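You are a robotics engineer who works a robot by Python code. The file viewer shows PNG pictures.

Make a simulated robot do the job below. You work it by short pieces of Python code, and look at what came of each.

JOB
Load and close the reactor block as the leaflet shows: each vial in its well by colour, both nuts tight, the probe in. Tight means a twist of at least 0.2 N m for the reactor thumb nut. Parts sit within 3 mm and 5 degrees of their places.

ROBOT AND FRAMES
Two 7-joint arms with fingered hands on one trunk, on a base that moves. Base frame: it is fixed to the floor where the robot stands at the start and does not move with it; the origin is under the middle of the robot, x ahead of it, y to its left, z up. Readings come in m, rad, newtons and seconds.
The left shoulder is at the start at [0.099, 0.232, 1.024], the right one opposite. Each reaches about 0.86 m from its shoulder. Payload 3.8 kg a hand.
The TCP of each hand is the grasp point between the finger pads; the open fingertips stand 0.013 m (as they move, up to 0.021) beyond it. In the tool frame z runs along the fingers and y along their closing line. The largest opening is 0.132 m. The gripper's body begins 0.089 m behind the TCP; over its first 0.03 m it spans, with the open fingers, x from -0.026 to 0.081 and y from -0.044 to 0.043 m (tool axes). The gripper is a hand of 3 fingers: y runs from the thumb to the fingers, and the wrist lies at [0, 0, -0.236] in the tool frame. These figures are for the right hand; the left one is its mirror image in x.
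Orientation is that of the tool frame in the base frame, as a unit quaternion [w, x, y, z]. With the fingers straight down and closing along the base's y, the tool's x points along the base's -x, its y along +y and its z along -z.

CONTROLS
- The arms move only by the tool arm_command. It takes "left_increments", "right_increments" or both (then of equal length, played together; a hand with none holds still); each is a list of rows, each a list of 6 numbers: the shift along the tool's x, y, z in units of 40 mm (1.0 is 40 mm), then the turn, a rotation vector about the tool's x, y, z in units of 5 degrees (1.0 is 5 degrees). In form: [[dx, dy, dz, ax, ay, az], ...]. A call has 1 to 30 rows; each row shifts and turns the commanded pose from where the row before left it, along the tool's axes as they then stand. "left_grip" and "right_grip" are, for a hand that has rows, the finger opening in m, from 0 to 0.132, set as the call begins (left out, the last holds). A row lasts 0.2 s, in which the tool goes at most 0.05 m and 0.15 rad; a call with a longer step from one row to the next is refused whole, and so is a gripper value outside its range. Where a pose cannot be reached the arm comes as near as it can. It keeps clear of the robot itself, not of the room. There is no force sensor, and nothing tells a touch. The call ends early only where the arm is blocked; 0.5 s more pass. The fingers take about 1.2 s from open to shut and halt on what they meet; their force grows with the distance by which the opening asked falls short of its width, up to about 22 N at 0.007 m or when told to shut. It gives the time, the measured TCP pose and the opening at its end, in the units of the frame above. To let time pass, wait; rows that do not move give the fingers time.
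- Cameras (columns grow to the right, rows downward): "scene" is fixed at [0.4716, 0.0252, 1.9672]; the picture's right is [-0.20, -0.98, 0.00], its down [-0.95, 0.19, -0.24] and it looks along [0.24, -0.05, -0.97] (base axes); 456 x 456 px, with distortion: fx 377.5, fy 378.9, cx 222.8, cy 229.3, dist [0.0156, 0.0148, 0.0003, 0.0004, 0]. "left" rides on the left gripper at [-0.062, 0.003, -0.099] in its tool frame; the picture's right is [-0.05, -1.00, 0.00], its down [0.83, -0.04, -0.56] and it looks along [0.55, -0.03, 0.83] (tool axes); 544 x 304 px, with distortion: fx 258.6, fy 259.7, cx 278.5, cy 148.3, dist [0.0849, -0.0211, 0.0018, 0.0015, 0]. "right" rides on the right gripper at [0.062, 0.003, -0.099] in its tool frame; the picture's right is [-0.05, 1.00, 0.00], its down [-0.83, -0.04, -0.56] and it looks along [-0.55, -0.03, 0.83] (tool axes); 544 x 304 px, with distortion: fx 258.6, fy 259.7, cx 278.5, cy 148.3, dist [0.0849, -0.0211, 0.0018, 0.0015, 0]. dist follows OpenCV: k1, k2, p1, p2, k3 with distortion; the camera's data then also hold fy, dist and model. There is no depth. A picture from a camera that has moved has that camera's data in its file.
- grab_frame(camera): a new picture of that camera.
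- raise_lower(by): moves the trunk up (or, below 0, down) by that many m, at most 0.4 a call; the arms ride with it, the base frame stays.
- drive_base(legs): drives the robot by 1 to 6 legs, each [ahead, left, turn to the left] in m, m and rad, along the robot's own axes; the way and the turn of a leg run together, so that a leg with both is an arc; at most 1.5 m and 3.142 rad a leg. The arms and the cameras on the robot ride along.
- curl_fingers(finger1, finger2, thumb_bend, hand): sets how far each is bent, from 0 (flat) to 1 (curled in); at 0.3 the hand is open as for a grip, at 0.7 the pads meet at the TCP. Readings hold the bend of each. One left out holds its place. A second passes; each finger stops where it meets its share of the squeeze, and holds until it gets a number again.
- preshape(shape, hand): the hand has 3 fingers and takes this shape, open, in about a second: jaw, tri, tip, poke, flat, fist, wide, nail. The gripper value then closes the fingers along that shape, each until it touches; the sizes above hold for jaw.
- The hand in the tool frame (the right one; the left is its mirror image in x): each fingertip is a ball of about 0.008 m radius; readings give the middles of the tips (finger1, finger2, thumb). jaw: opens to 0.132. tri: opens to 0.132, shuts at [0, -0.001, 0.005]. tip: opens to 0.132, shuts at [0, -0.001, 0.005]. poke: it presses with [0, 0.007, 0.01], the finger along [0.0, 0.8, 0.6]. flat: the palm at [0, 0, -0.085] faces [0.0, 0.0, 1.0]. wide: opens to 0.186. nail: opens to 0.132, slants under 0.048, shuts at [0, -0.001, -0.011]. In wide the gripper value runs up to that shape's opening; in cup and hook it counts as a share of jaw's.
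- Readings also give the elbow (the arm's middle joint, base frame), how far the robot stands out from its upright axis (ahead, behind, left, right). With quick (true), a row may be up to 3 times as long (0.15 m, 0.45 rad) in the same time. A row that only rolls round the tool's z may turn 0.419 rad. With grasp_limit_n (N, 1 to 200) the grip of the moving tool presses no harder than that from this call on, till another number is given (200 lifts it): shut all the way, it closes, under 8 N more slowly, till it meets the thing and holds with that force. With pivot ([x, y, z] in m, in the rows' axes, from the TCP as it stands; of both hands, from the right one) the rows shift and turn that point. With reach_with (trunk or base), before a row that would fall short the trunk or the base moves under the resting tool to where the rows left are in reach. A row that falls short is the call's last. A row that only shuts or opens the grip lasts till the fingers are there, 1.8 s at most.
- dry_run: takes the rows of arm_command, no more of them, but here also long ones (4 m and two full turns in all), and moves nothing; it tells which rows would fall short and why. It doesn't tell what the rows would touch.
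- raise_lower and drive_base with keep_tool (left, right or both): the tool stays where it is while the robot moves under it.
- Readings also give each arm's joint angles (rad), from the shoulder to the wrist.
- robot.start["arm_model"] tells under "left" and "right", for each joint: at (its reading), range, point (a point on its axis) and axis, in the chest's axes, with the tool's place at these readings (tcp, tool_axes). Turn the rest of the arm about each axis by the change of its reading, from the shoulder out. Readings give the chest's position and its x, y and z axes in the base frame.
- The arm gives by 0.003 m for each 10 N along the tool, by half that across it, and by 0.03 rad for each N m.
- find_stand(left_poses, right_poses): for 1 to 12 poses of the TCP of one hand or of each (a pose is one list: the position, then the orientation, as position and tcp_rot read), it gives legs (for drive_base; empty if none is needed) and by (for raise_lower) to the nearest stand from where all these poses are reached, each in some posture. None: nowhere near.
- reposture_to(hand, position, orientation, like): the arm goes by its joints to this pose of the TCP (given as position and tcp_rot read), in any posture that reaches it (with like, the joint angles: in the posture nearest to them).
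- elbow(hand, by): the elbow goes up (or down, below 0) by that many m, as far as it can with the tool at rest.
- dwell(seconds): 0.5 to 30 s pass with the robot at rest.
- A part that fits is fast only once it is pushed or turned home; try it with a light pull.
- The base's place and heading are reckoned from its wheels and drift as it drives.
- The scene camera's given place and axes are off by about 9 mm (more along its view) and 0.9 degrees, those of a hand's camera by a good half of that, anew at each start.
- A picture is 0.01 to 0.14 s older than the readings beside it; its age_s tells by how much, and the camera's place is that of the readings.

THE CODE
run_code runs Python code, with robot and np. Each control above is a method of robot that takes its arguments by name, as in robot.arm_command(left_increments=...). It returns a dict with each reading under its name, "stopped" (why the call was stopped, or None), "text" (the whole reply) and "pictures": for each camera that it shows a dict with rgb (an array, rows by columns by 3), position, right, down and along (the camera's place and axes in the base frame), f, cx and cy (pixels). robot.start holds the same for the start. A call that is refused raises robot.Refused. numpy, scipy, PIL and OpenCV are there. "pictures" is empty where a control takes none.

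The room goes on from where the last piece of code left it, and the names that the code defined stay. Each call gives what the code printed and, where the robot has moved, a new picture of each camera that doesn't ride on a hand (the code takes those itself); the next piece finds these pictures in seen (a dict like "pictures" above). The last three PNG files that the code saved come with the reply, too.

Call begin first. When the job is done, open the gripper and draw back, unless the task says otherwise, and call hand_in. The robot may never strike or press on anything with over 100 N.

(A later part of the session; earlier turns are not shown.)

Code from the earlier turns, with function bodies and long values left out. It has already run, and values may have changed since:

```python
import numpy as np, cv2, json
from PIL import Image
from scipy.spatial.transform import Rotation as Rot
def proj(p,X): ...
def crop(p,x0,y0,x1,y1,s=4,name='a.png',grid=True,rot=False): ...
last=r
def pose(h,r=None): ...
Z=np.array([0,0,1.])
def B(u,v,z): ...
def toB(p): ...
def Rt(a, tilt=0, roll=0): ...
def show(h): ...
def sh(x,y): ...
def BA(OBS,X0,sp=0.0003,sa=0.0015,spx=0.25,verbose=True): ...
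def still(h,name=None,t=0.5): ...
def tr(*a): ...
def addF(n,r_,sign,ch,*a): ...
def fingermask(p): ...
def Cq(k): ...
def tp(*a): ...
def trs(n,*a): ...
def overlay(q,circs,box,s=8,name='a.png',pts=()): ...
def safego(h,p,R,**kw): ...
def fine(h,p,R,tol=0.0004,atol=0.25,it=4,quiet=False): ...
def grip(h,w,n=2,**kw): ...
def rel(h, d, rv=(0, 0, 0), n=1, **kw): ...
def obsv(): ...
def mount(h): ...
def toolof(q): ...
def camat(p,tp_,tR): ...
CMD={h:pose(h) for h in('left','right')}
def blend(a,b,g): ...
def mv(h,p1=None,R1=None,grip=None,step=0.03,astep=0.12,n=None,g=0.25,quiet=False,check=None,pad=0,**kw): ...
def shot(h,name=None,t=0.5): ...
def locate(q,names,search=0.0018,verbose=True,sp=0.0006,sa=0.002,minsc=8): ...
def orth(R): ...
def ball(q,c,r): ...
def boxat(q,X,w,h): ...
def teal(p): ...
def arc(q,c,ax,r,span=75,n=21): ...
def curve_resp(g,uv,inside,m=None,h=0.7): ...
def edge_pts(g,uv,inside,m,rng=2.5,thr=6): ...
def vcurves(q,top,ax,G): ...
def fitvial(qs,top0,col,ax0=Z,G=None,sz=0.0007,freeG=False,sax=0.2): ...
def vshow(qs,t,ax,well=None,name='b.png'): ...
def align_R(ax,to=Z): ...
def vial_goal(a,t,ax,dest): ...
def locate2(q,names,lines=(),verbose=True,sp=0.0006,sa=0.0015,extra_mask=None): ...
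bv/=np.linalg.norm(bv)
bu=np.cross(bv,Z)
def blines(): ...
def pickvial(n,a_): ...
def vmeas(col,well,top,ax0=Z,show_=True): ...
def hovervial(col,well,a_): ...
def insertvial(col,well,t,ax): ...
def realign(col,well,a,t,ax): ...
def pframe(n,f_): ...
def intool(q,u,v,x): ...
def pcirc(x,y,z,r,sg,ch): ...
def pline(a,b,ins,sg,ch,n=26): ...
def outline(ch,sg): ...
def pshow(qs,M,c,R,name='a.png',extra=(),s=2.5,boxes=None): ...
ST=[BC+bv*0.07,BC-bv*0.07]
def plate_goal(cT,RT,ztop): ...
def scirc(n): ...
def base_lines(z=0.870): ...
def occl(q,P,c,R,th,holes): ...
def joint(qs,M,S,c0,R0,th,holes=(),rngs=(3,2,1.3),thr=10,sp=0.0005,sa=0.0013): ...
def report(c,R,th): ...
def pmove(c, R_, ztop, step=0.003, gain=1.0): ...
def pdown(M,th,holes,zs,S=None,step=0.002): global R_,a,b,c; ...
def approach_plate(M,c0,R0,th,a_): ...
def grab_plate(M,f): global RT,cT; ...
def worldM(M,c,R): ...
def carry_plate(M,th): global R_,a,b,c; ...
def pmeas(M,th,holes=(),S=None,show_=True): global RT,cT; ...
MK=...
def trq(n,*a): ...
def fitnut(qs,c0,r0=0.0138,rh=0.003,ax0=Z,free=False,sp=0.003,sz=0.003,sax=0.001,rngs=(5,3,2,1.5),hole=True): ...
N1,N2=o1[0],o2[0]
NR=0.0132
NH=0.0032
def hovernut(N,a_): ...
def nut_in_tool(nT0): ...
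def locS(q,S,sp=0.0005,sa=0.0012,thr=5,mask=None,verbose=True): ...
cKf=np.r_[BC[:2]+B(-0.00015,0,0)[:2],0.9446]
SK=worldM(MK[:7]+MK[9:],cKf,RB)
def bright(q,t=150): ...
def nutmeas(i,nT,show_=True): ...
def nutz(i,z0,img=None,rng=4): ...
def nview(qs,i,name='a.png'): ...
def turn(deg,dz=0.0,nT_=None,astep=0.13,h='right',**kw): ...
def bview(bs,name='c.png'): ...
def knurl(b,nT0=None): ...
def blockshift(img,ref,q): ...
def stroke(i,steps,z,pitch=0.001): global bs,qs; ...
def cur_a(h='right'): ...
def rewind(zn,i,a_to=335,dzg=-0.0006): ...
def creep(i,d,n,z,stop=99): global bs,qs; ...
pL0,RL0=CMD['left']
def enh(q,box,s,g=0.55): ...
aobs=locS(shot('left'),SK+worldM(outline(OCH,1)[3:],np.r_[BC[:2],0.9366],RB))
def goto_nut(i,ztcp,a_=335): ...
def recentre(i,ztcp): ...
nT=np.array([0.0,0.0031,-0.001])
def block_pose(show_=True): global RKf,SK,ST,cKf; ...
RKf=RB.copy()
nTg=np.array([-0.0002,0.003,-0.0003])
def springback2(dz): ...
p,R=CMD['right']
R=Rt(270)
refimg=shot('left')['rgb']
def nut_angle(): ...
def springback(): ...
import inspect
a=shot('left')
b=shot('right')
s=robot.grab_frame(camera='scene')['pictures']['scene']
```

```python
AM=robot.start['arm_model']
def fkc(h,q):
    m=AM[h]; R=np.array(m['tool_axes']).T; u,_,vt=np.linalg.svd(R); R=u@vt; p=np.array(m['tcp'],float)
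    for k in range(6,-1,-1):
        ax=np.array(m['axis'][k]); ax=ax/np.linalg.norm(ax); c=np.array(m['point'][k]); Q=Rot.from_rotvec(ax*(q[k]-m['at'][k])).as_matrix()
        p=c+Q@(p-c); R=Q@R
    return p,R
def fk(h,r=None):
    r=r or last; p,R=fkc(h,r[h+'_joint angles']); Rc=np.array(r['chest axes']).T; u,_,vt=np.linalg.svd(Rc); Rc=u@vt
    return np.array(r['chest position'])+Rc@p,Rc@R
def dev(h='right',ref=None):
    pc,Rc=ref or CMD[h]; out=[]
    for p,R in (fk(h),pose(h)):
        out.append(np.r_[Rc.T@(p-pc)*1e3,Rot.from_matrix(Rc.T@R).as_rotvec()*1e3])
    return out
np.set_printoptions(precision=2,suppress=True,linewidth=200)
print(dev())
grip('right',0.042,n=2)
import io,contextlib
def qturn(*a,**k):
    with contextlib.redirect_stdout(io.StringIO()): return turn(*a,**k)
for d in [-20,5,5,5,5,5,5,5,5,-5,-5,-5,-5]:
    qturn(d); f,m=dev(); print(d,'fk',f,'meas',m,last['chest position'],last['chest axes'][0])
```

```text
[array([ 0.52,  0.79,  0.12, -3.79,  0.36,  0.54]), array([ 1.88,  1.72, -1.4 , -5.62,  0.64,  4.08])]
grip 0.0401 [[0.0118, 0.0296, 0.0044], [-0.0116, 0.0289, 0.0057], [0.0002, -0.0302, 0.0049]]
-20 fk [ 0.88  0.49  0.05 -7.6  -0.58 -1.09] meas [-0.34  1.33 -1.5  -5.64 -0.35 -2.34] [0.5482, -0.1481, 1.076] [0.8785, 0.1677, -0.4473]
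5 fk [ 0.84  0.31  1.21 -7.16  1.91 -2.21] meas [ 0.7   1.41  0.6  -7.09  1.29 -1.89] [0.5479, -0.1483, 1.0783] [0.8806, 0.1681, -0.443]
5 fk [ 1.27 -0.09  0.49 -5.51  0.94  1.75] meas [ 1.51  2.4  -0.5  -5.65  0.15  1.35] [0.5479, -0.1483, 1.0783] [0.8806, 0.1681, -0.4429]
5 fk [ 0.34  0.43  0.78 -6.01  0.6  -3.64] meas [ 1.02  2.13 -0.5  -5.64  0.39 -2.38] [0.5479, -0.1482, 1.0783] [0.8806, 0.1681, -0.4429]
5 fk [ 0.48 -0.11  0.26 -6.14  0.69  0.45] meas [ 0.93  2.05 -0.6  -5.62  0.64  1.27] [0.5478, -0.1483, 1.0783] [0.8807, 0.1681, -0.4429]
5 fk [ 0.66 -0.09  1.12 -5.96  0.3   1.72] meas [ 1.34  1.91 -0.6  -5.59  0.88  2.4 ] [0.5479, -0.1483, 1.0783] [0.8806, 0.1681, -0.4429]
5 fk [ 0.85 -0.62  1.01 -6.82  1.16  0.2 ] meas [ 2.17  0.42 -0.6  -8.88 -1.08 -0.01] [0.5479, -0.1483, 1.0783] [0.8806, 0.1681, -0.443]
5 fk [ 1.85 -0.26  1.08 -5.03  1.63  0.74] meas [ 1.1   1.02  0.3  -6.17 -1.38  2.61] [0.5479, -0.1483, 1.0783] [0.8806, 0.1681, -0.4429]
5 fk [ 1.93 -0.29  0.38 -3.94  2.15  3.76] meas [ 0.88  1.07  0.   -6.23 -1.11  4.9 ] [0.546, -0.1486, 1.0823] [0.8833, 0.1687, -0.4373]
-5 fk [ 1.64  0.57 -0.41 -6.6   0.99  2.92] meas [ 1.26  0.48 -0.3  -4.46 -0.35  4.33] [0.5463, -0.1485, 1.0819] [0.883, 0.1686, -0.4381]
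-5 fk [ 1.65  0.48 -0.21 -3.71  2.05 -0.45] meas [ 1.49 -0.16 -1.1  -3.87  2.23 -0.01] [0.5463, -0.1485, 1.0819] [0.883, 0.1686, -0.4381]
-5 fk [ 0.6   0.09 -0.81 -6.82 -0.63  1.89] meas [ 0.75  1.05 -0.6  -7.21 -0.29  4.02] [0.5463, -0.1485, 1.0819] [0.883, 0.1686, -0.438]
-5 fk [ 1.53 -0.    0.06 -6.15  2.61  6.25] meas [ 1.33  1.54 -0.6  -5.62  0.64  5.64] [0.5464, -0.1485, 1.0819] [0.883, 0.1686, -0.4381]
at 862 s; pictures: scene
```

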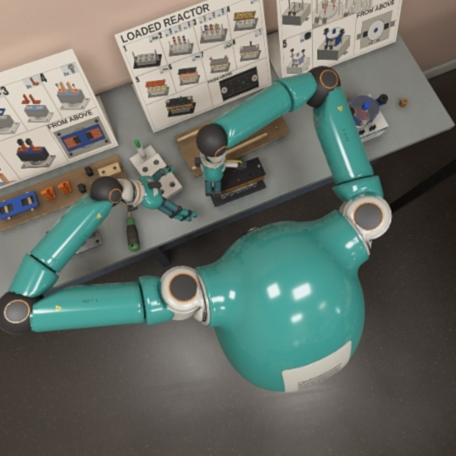

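```python
p,R=CMD['right']; mv('right',p+Z*0.032,R,step=0.01)
qturn(cur_a()-90,astep=0.145); show('right')
block_pose(True)
print('N2',toB(N2))
```

```text
right at [ 0.83 -0.21  0.99] err [-1.6 -0.8 -0.4] deg [ 0.1   0.31 -0.32] w 0.0401
right uvz [ 0.82 -0.21  0.99] x [ 0.  1. -0.] z [-0. -0. -1.] w 0.0401 j [2.553, 0.707, -1.517, 1.915, 2.107, -1.377, 1.676]
joint2 [(0, 0, 77), (0, 1, 131), (1, 0, 57), (1, 1, 224)] med 0.1 [-0.   0.   0.  -0.1 -0.   0.   0.1 -0.1  0.1  0.3  0.1 -0.1  0.  -0.4  0.1 -0.1]
lid shift mm [-0.54  0.65] z 0.9447 yaw -0.92
N2 [ 1.04 -0.48  0.89]
at 868 s; pictures: scene, a.png
```

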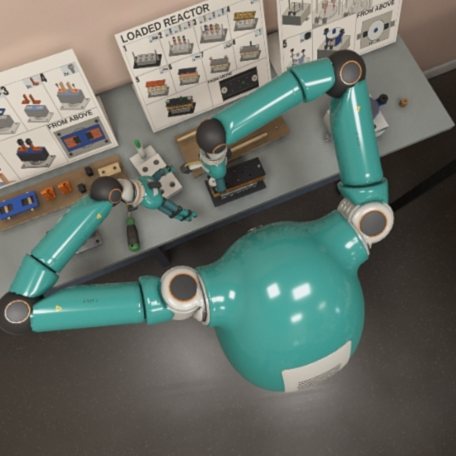

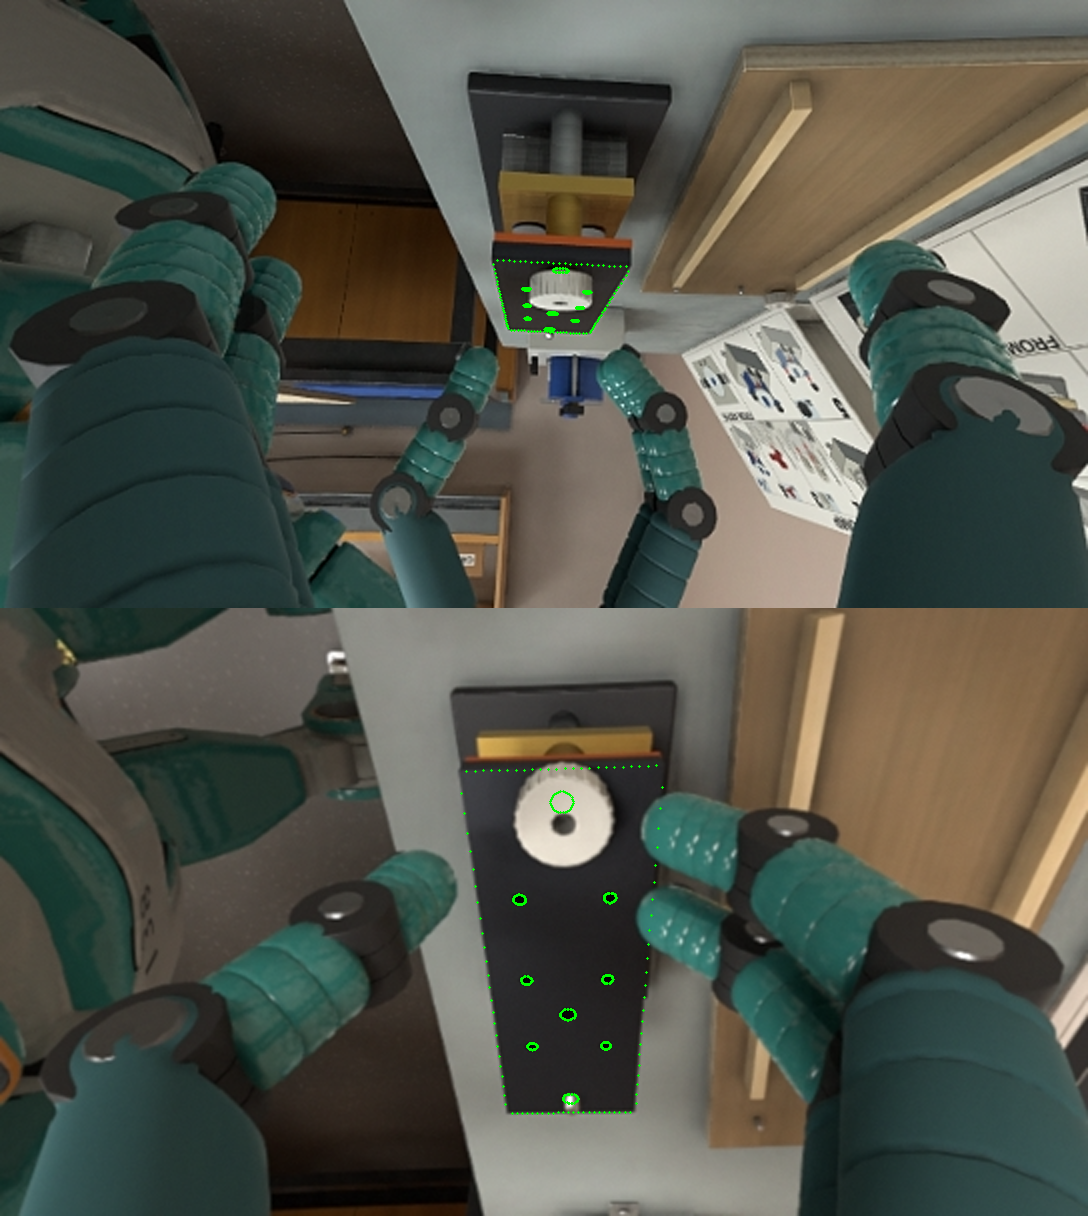

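```python
np.set_printoptions(precision=4,suppress=True,linewidth=200)
p,R=CMD['right']; mv('right',p+Z*0.03,R)
mv('right',B(0.93,-0.40,1.02),Rt(180))
mv('right',N2+Z*0.08,Rt(180),grip=0.05)
b=shot('right'); o=fitnut([b],N2,NR,NH,sz=0.0002); print(toB(o[0]-N2)*1e3,o[4])
overlay(b,[(o[0],NR),(o[0],NH)],(0,0,544,304),2,'b.png')
a=shot('left'); crop(a,300,100,460,220,6,'a.png')
```

```text
right at [ 0.8196 -0.2048  1.022 ] err [-0.8 -0.4  0.4] deg [-0.01  0.08 -0.01] w 0.0401
right at [ 0.9311 -0.4012  1.0211] err [ 1.1 -1.2  1.1] deg [-0.12 -0.1   0.25] w 0.0402
right at [ 1.0451 -0.477   0.9657] err [ 1.6 -0.6 -1.2] deg [-0.21  0.25  0.25] w 0.0488
[ 0.6642 -0.3641  0.0035] (96, 0.16)
at 875 s; pictures: scene, b.png, a.png
```

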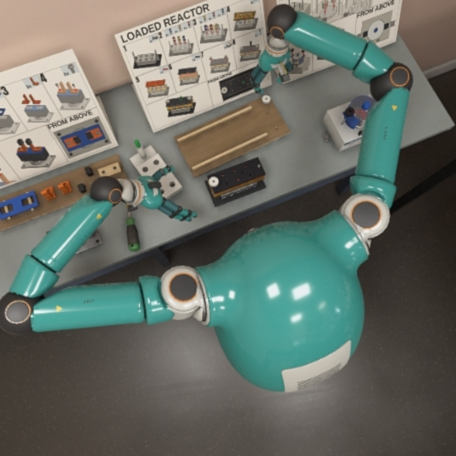

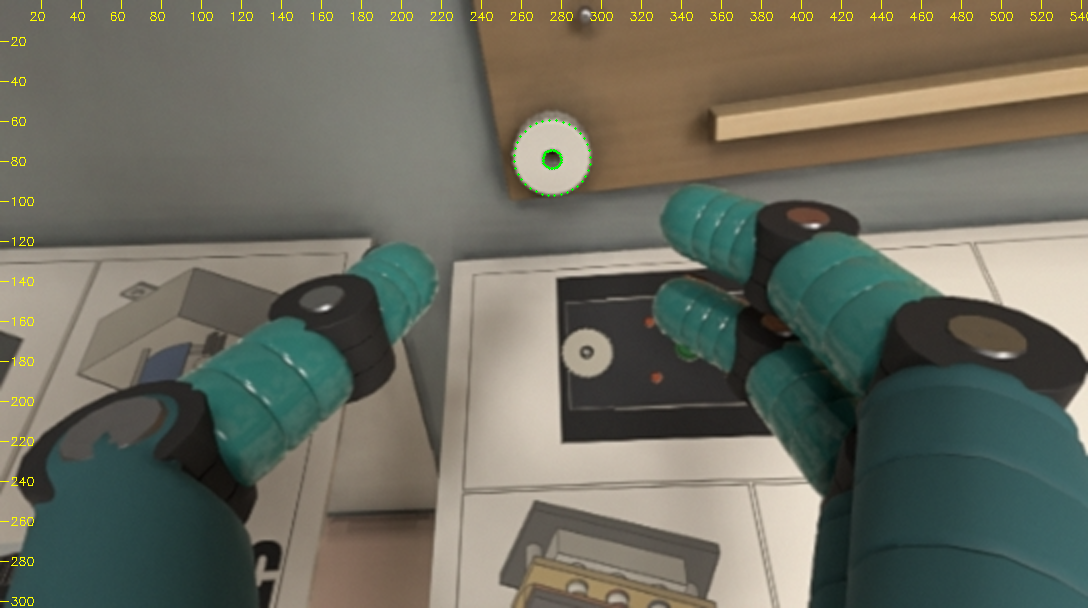

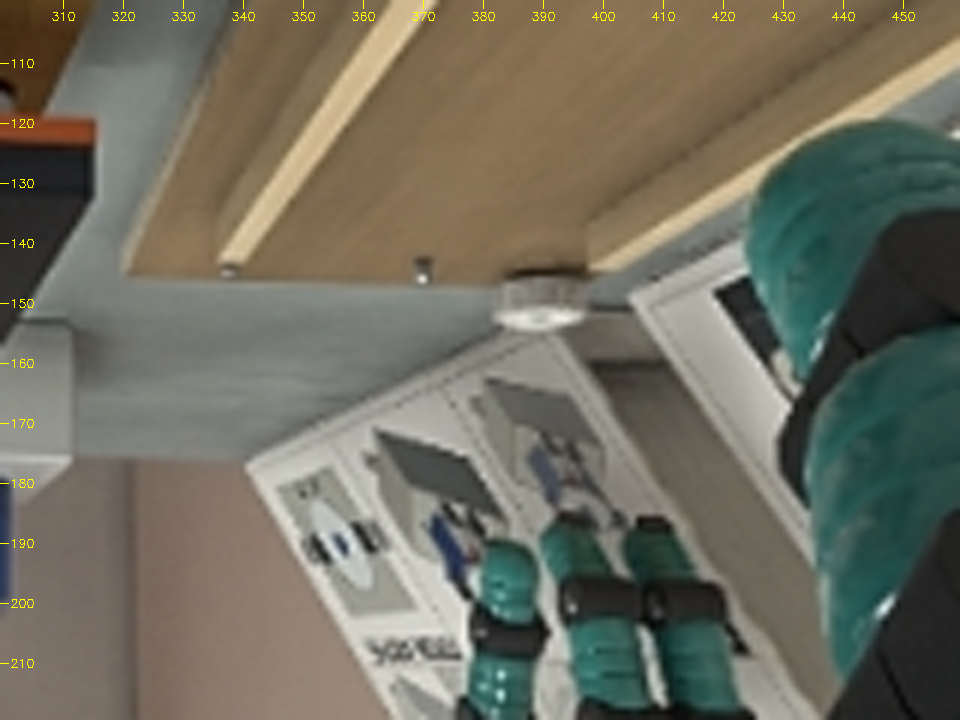

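```python
N2=o[0].copy()
hovernut(N2,180)
s0=robot.start['pictures']['scene']['rgb']; s1=seen['scene']['rgb']
Image.fromarray(np.hstack([cv2.resize(x[70:170,200:320],None,fx=5,fy=5,interpolation=cv2.INTER_CUBIC) for x in(s0,s1)])).save('c.png')
a=shot('left'); crop(a,350,120,440,190,8,'a.png')
```

```text
right at [ 1.0446 -0.4779  0.9084] err [0.4 0.3 0.3] deg [-0.22  0.14  0.14] w 0.038
nut offset [-0.2085  0.4033  0.0482] (94, 0.15) hand [ 0.38   -0.6058 22.5914]
right at [ 1.0453 -0.4769  0.8865] err [1.1 1.3 0.4] deg [ 0.33 -0.15 -0.33] w 0.038
nut in tool [ 0.6651  1.0445 -0.2604] (90, 0.16)
at 880 s; pictures: scene, b.png, c.png, a.png
```

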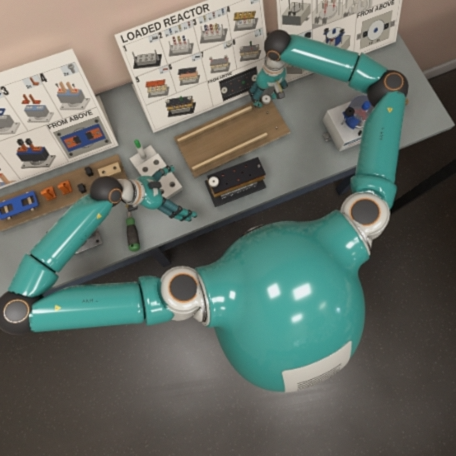

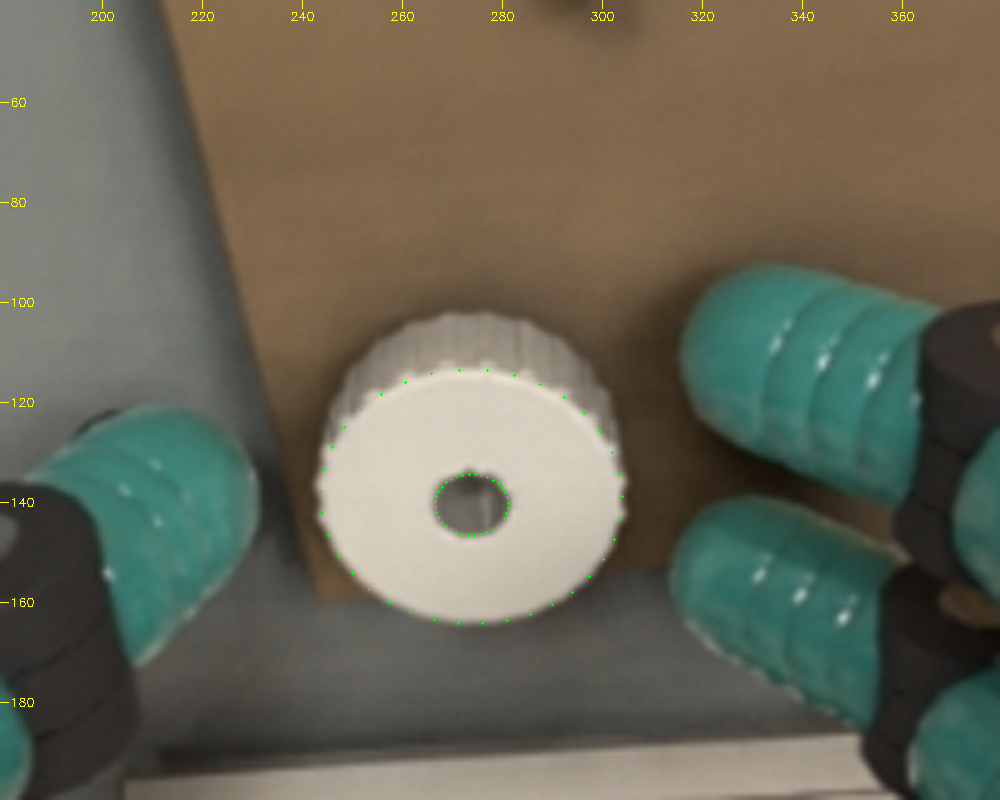

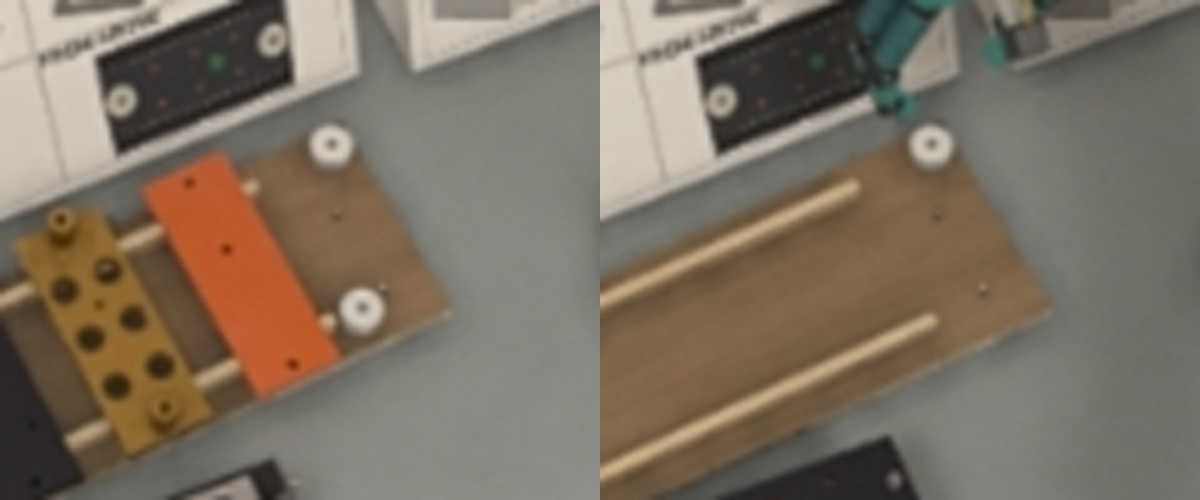

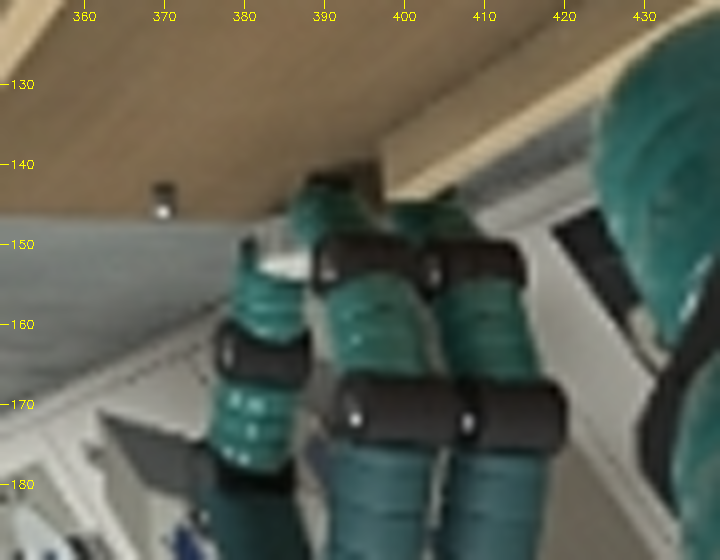

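```python
grip('right',0.0,n=3,grasp_limit_n=14)
nT2=nut_in_tool(np.array([0,0.003,-0.0003]))
p,R=CMD['right']; mv('right',p+Z*0.03,R,step=0.008)
nT2=nut_in_tool(nT2); print(nT, nTg, last['right_grip_width'])
```

```text
grip 0.0165 [[0.0119, 0.0168, 0.0048], [-0.0119, 0.0155, 0.0053], [0.0004, -0.017, 0.0032]]
nut in tool [ 0.68  2.66 -0.57] [ 0.0021  0.0066 -1.    ] (62, 0.14)
right at [ 1.0443 -0.4774  0.9163] err [0.1 0.8 0.2] deg [ 0.33 -0.15 -0.33] w 0.0165
nut in tool [ 0.85  2.67 -0.72] [-0.0063  0.0073 -1.    ] (63, 0.28)
[ 0.      0.0031 -0.001 ] [-0.0002  0.003  -0.0003] 0.0165
at 884 s; pictures: scene, b.png
```

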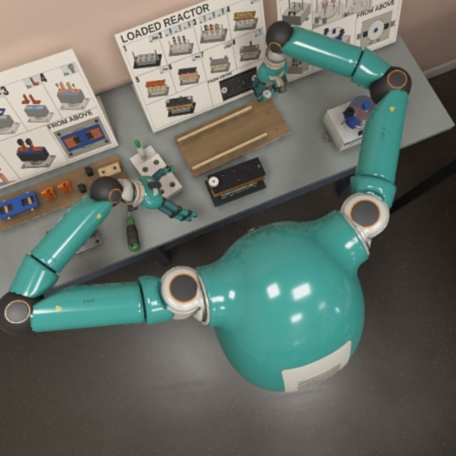

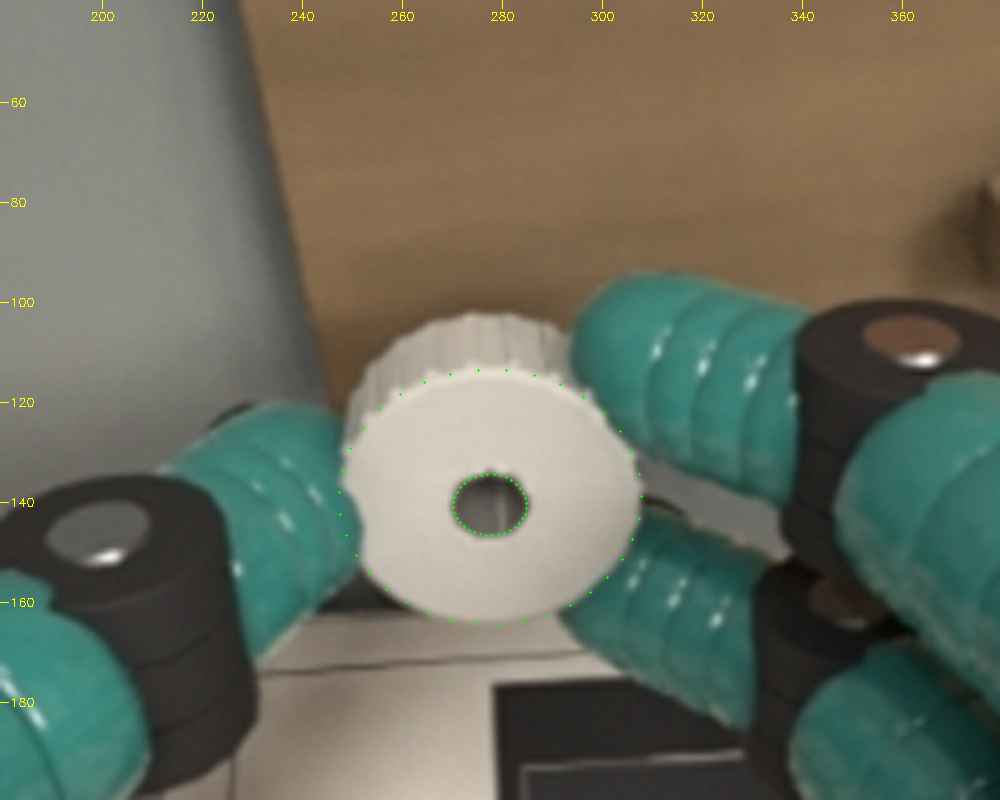

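```python
p,R=CMD['right']; mv('right',np.r_[p[:2],1.02],R)
aobsL,refimgL=aobs,refimg
pL1=B(0.822,-0.245,0.978)
mv('left',pL1,RL0,step=0.02)
a=shot('left'); a=locS(a,SK); 
pshow([a],MK,cKf,RKf,'a.png',s=2)
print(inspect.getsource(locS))
```

```text
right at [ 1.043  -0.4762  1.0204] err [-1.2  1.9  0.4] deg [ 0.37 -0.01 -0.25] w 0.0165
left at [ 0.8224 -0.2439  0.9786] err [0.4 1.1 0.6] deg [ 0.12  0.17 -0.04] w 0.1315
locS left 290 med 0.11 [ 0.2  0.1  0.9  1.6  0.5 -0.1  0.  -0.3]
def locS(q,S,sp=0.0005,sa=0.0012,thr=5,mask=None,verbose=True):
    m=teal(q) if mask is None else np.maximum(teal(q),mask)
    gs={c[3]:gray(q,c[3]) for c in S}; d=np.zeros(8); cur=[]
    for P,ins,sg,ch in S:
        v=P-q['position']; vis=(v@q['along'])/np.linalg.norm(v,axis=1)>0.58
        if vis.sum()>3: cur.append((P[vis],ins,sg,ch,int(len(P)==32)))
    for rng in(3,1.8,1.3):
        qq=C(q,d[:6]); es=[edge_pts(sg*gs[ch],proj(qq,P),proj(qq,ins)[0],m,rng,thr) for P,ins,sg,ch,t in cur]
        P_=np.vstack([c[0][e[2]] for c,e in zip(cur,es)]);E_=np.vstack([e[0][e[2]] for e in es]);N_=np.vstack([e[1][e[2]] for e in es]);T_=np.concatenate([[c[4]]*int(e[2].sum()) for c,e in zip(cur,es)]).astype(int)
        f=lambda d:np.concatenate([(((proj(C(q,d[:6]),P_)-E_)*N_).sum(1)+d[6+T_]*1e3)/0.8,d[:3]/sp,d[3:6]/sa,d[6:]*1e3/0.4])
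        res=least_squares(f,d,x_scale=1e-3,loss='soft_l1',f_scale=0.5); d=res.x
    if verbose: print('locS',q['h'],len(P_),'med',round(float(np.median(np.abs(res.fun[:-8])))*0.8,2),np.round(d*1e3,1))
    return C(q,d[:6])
at 887 s; pictures: scene, a.png
```

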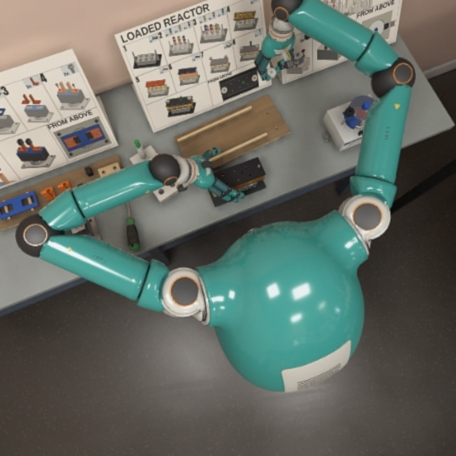

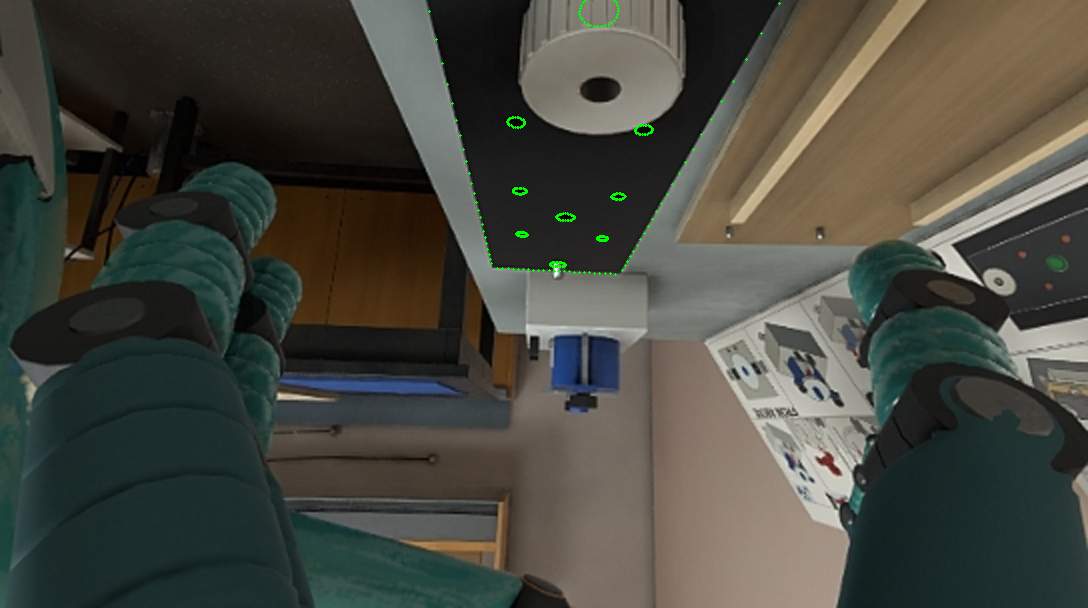

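```python
aobs=a; refimg=a['rgb'].copy(); aobsR=a
def blockshift(img,ref,q):
    out=[]
    for X in (cKf+RKf@[0.0,0,0]+bu*0.024+bv*0.02, ST[0]+Z*0.0085):
        x,y=np.round(proj(q,X)[0]).astype(int); y=max(y,21); t=ref[y-10:y+10,x-10:x+10].astype(np.float32).mean(2); s_=img[y-20:y+20,x-20:x+20].astype(np.float32).mean(2)
        m=cv2.matchTemplate(s_,t,cv2.TM_CCOEFF_NORMED); j,i=np.unravel_index(m.argmax(),m.shape); out.append((int(i-10),int(j-10)))
    return out[1:]
nTs=nT.copy(); nT=nT2.copy()
R=Rt(270)
mv('right',B(0.90,-0.40,1.02),R)
mv('right',np.r_[(ST[1]-R@nT)[:2],1.0],R)
mv('right',np.r_[(ST[1]-R@nT)[:2],0.973],R,step=0.008)
a,b,n=nutmeas(1,nT)
```

```text
right at [ 0.8985 -0.4002  1.0186] err [-1.5 -0.2 -1.4] deg [-0.18 -0.15  0.15] w 0.0165
right at [ 0.8223 -0.3445  0.9995] err [-1.4 -0.6 -0.5] deg [-0.19 -0.31  0.08] w 0.0165
right at [ 0.8238 -0.3444  0.9736] err [ 0.  -0.5  0.6] deg [-0.09 -0.07 -0.01] w 0.0166
locS left 287 med 0.12 [ 0.9  0.   0.5  0.6  0.   0.   0.1 -0.3]
locS right 247 med 0.1 [-0.9 -0.5  0.2 -0.2 -0.3  0.5  0.1 -0.1]
nut top - stud tip [ 0.52 -0.49 23.88] ax [-0.016   0.0024] in tool [ 0.57  2.82 -0.73] (61, 0.13)
at 894 s; pictures: scene, a.png
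```

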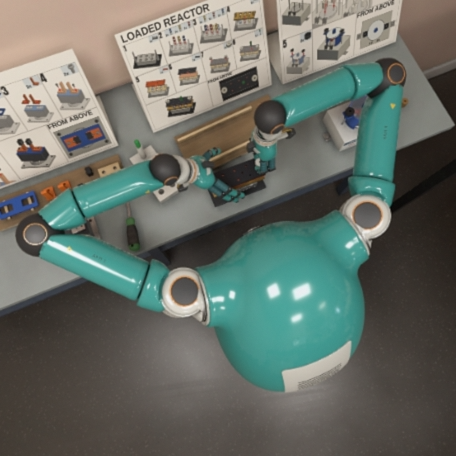

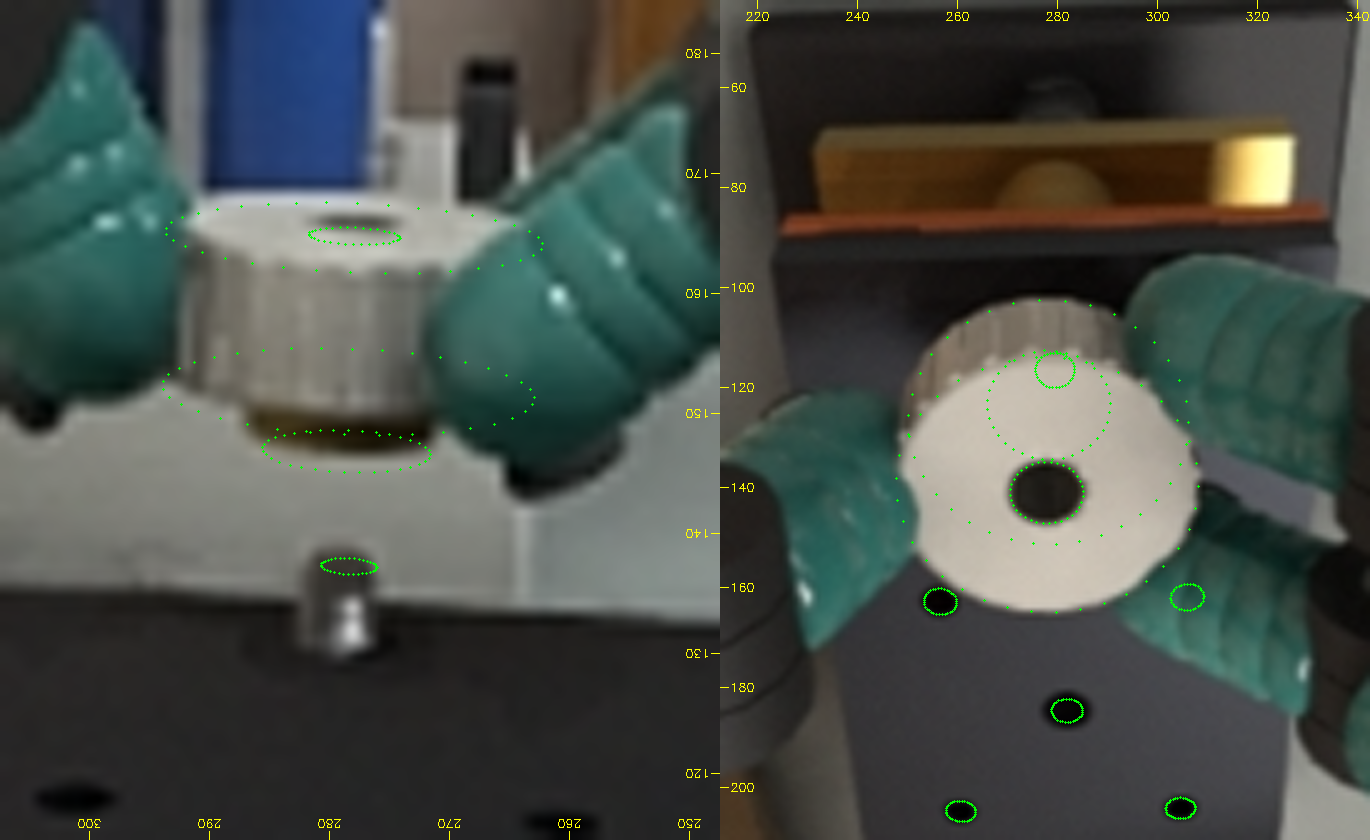

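```python
nT=np.array([0.00057,0.00282,-0.00073])
p,R=CMD['right']; mv('right',p+(ST[1]+Z*0.0165-n)+bu*0.0003,R,step=0.003,g=0)
a,b,n=nutmeas(1,nT)
```

```text
right at [ 0.8231 -0.3429  0.9659] err [-0.4  0.6  0.1] deg [ 0.01 -0.14 -0.01] w 0.0166
locS left 288 med 0.13 [ 1.   0.1  0.5  0.9  0.3  0.1  0.  -0.3]
locS right 252 med 0.08 [-0.6 -0.5  0.2 -0.  -0.4  0.2  0.2 -0.1]
nut top - stud tip [ 0.47 -0.04 16.06] ax [-0.0128  0.0016] in tool [ 0.55  2.83 -0.71] (62, 0.11)
at 896 s; pictures: scene, a.png
```

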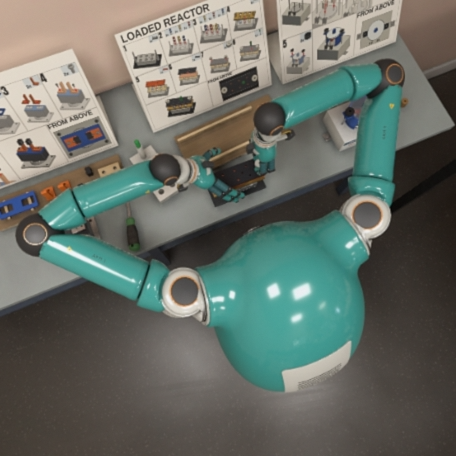

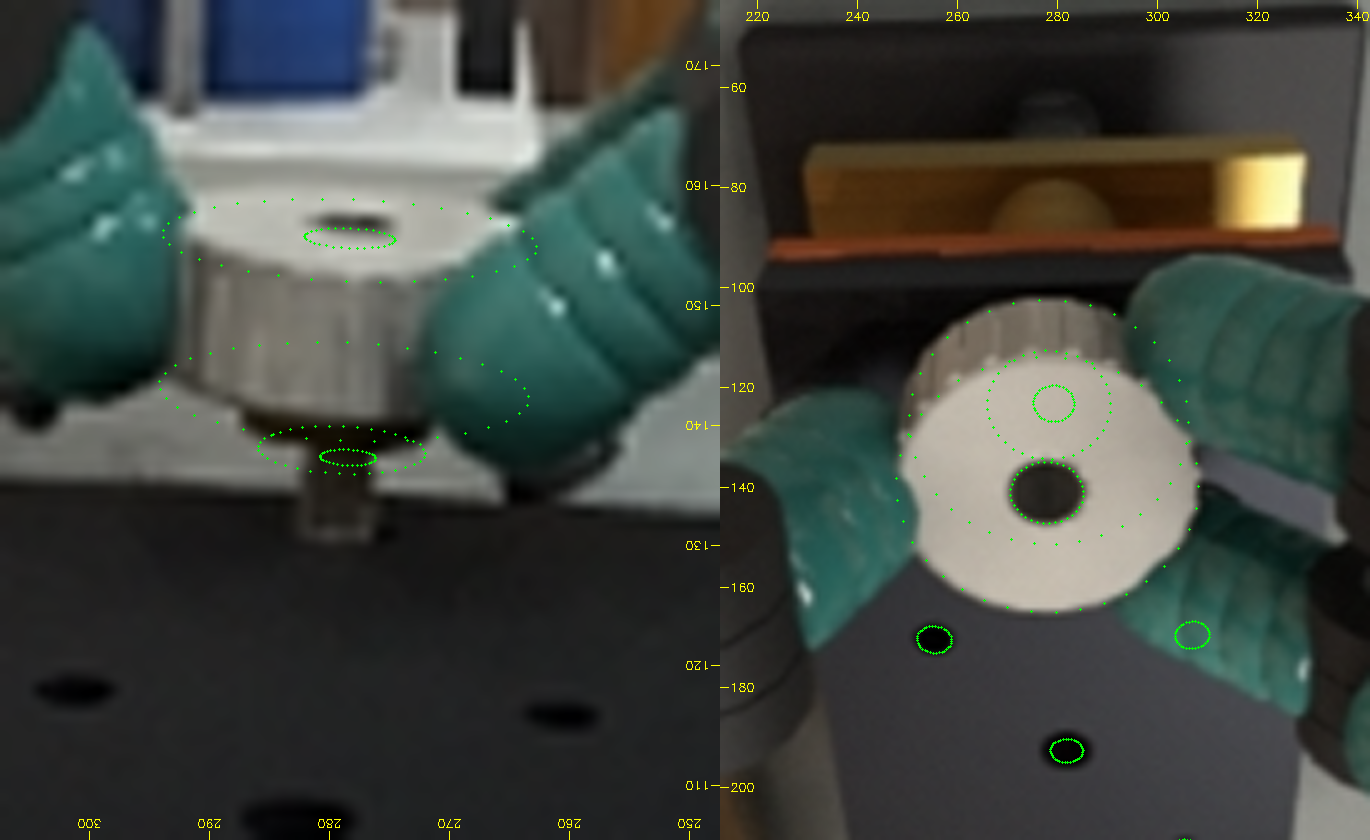

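```python
for dz in(0.0022,0.002):
    p,R=CMD['right']; mv('right',p-Z*dz,R,step=0.0015,g=0)
    a,b,n=nutmeas(1,nT); print(nutz(1,n[2],a['rgb'])[0],n[2],CMD['right'][0][2])
```

```text
right at [ 0.8239 -0.3442  0.9655] err [ 0.4 -0.6  1.9] deg [ 0.01 -0.14 -0.01] w 0.0166
locS left 282 med 0.12 [ 0.9  0.   0.5  0.3  0.6  0.   0.1 -0.3]
locS right 252 med 0.09 [-0.9 -0.3  1.6 -0.1 -0.3 -0.   0.2 -0.1]
nut top - stud tip [ 0.41  0.08 14.04] ax [-0.011   0.0001] in tool [ 0.61  2.84 -0.76] (60, 0.1)
0.9651017700313781 0.9643431813289792 0.9635698163503245
right at [ 0.8242 -0.3434  0.9627] err [0.6 0.1 1.1] deg [-0.07 -0.05 -0.01] w 0.0166
locS left 276 med 0.13 [ 1.   0.   0.5  0.2  0.5  0.1  0.1 -0.3]
locS right 250 med 0.07 [-0.3 -0.6  0.5 -0.2 -0.4  0.2  0.1 -0.1]
nut top - stud tip [ 0.59  0.48 12.04] ax [-0.004   0.0043] in tool [ 0.52  2.65 -0.69] (64, 0.15)
0.9628172652655705 0.9623428364659677 0.9615698163503245
at 899 s; pictures: scene, a.png
```

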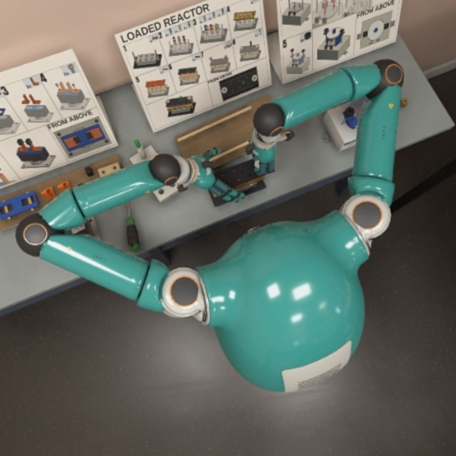

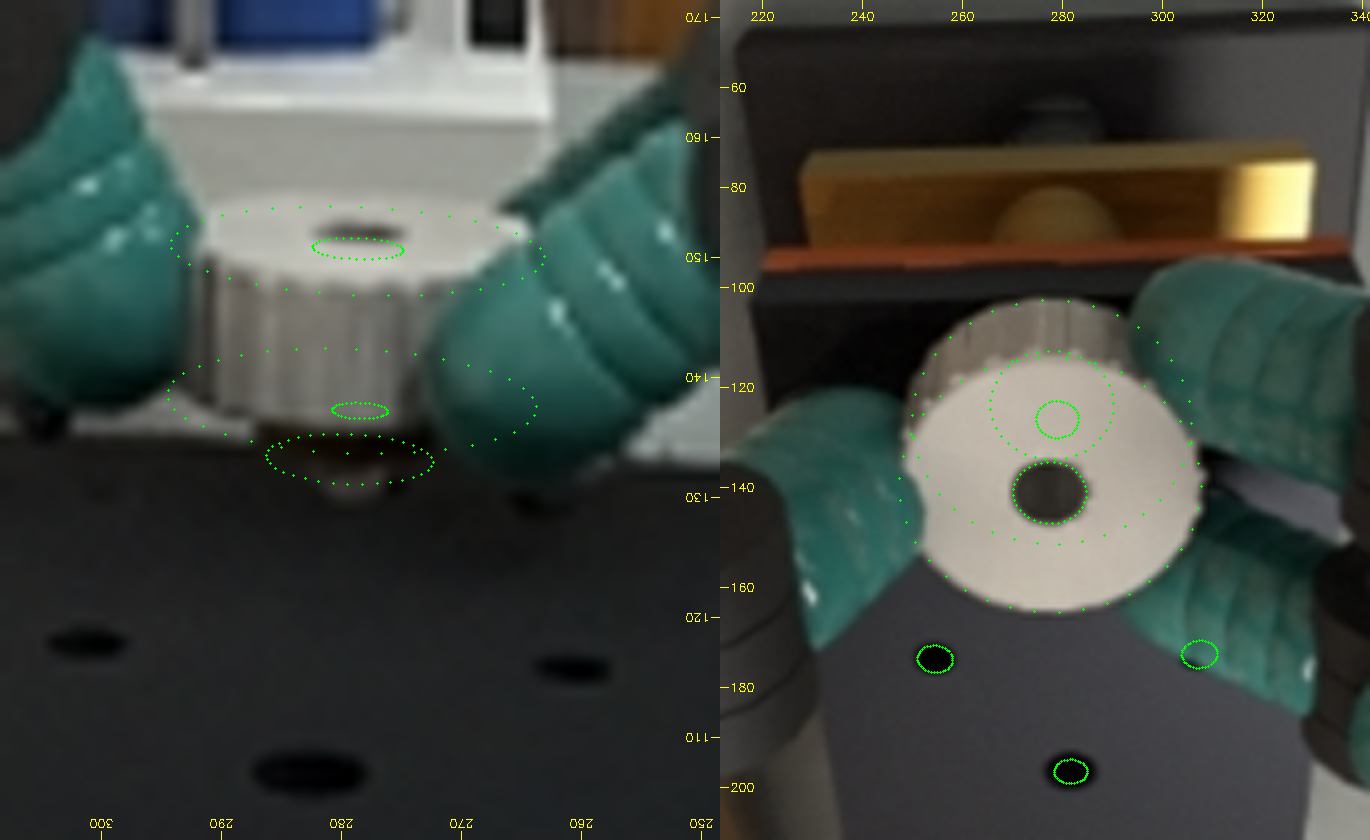

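```python
p,R=CMD['right']; mv('right',p-Z*0.0014,R,step=0.0015,g=0)
a,b,n=nutmeas(1,nT); print(nutz(1,n[2],a['rgb'])[0],n[2],CMD['right'][0][2])
nTg=nT.copy()
tot2=stroke(1,[30,40,55,55,55],0.9625)
```

```text
right at [ 0.8244 -0.3435  0.9624] err [0.8 0.1 2.2] deg [-0.07 -0.05 -0.01] w 0.0166
locS left 273 med 0.12 [ 1.   0.   0.4  0.8  0.   0.1  0.1 -0.3]
locS right 249 med 0.06 [-0.3 -0.6  0.6 -0.3 -0.3  0.2  0.2 -0.1]
nut top - stud tip [ 0.58  0.67 11.74] ax [-0.0047  0.0023] in tool [ 0.38  2.79 -0.72] (65, 0.15)
0.9628208900644326 0.9620381395169433 0.9601698163503245
start (-1.9, 12.5, array([0.4, 2.8]))
turn 30 a 239.8 err [-0.  -0.5  1.8] [-0.15 -0.24  0.17] w 0.017 j7 -0.969
   total 30 knurl (-2.2, 9.2, array([0.1, 2.8])) d -0.3 z 0.9607 block [(1, -1)]
turn 40 a 199.6 err [ 1.2 -0.1  1. ] [-0.11 -0.13  0.39] w 0.0171 j7 -0.283
   total 70 knurl (-2.8, 11.2, array([0.1, 2.7])) d -0.6 z None block [(1, -2)]
   change
at 906 s; pictures: scene, a.png, b.png, c.png
```

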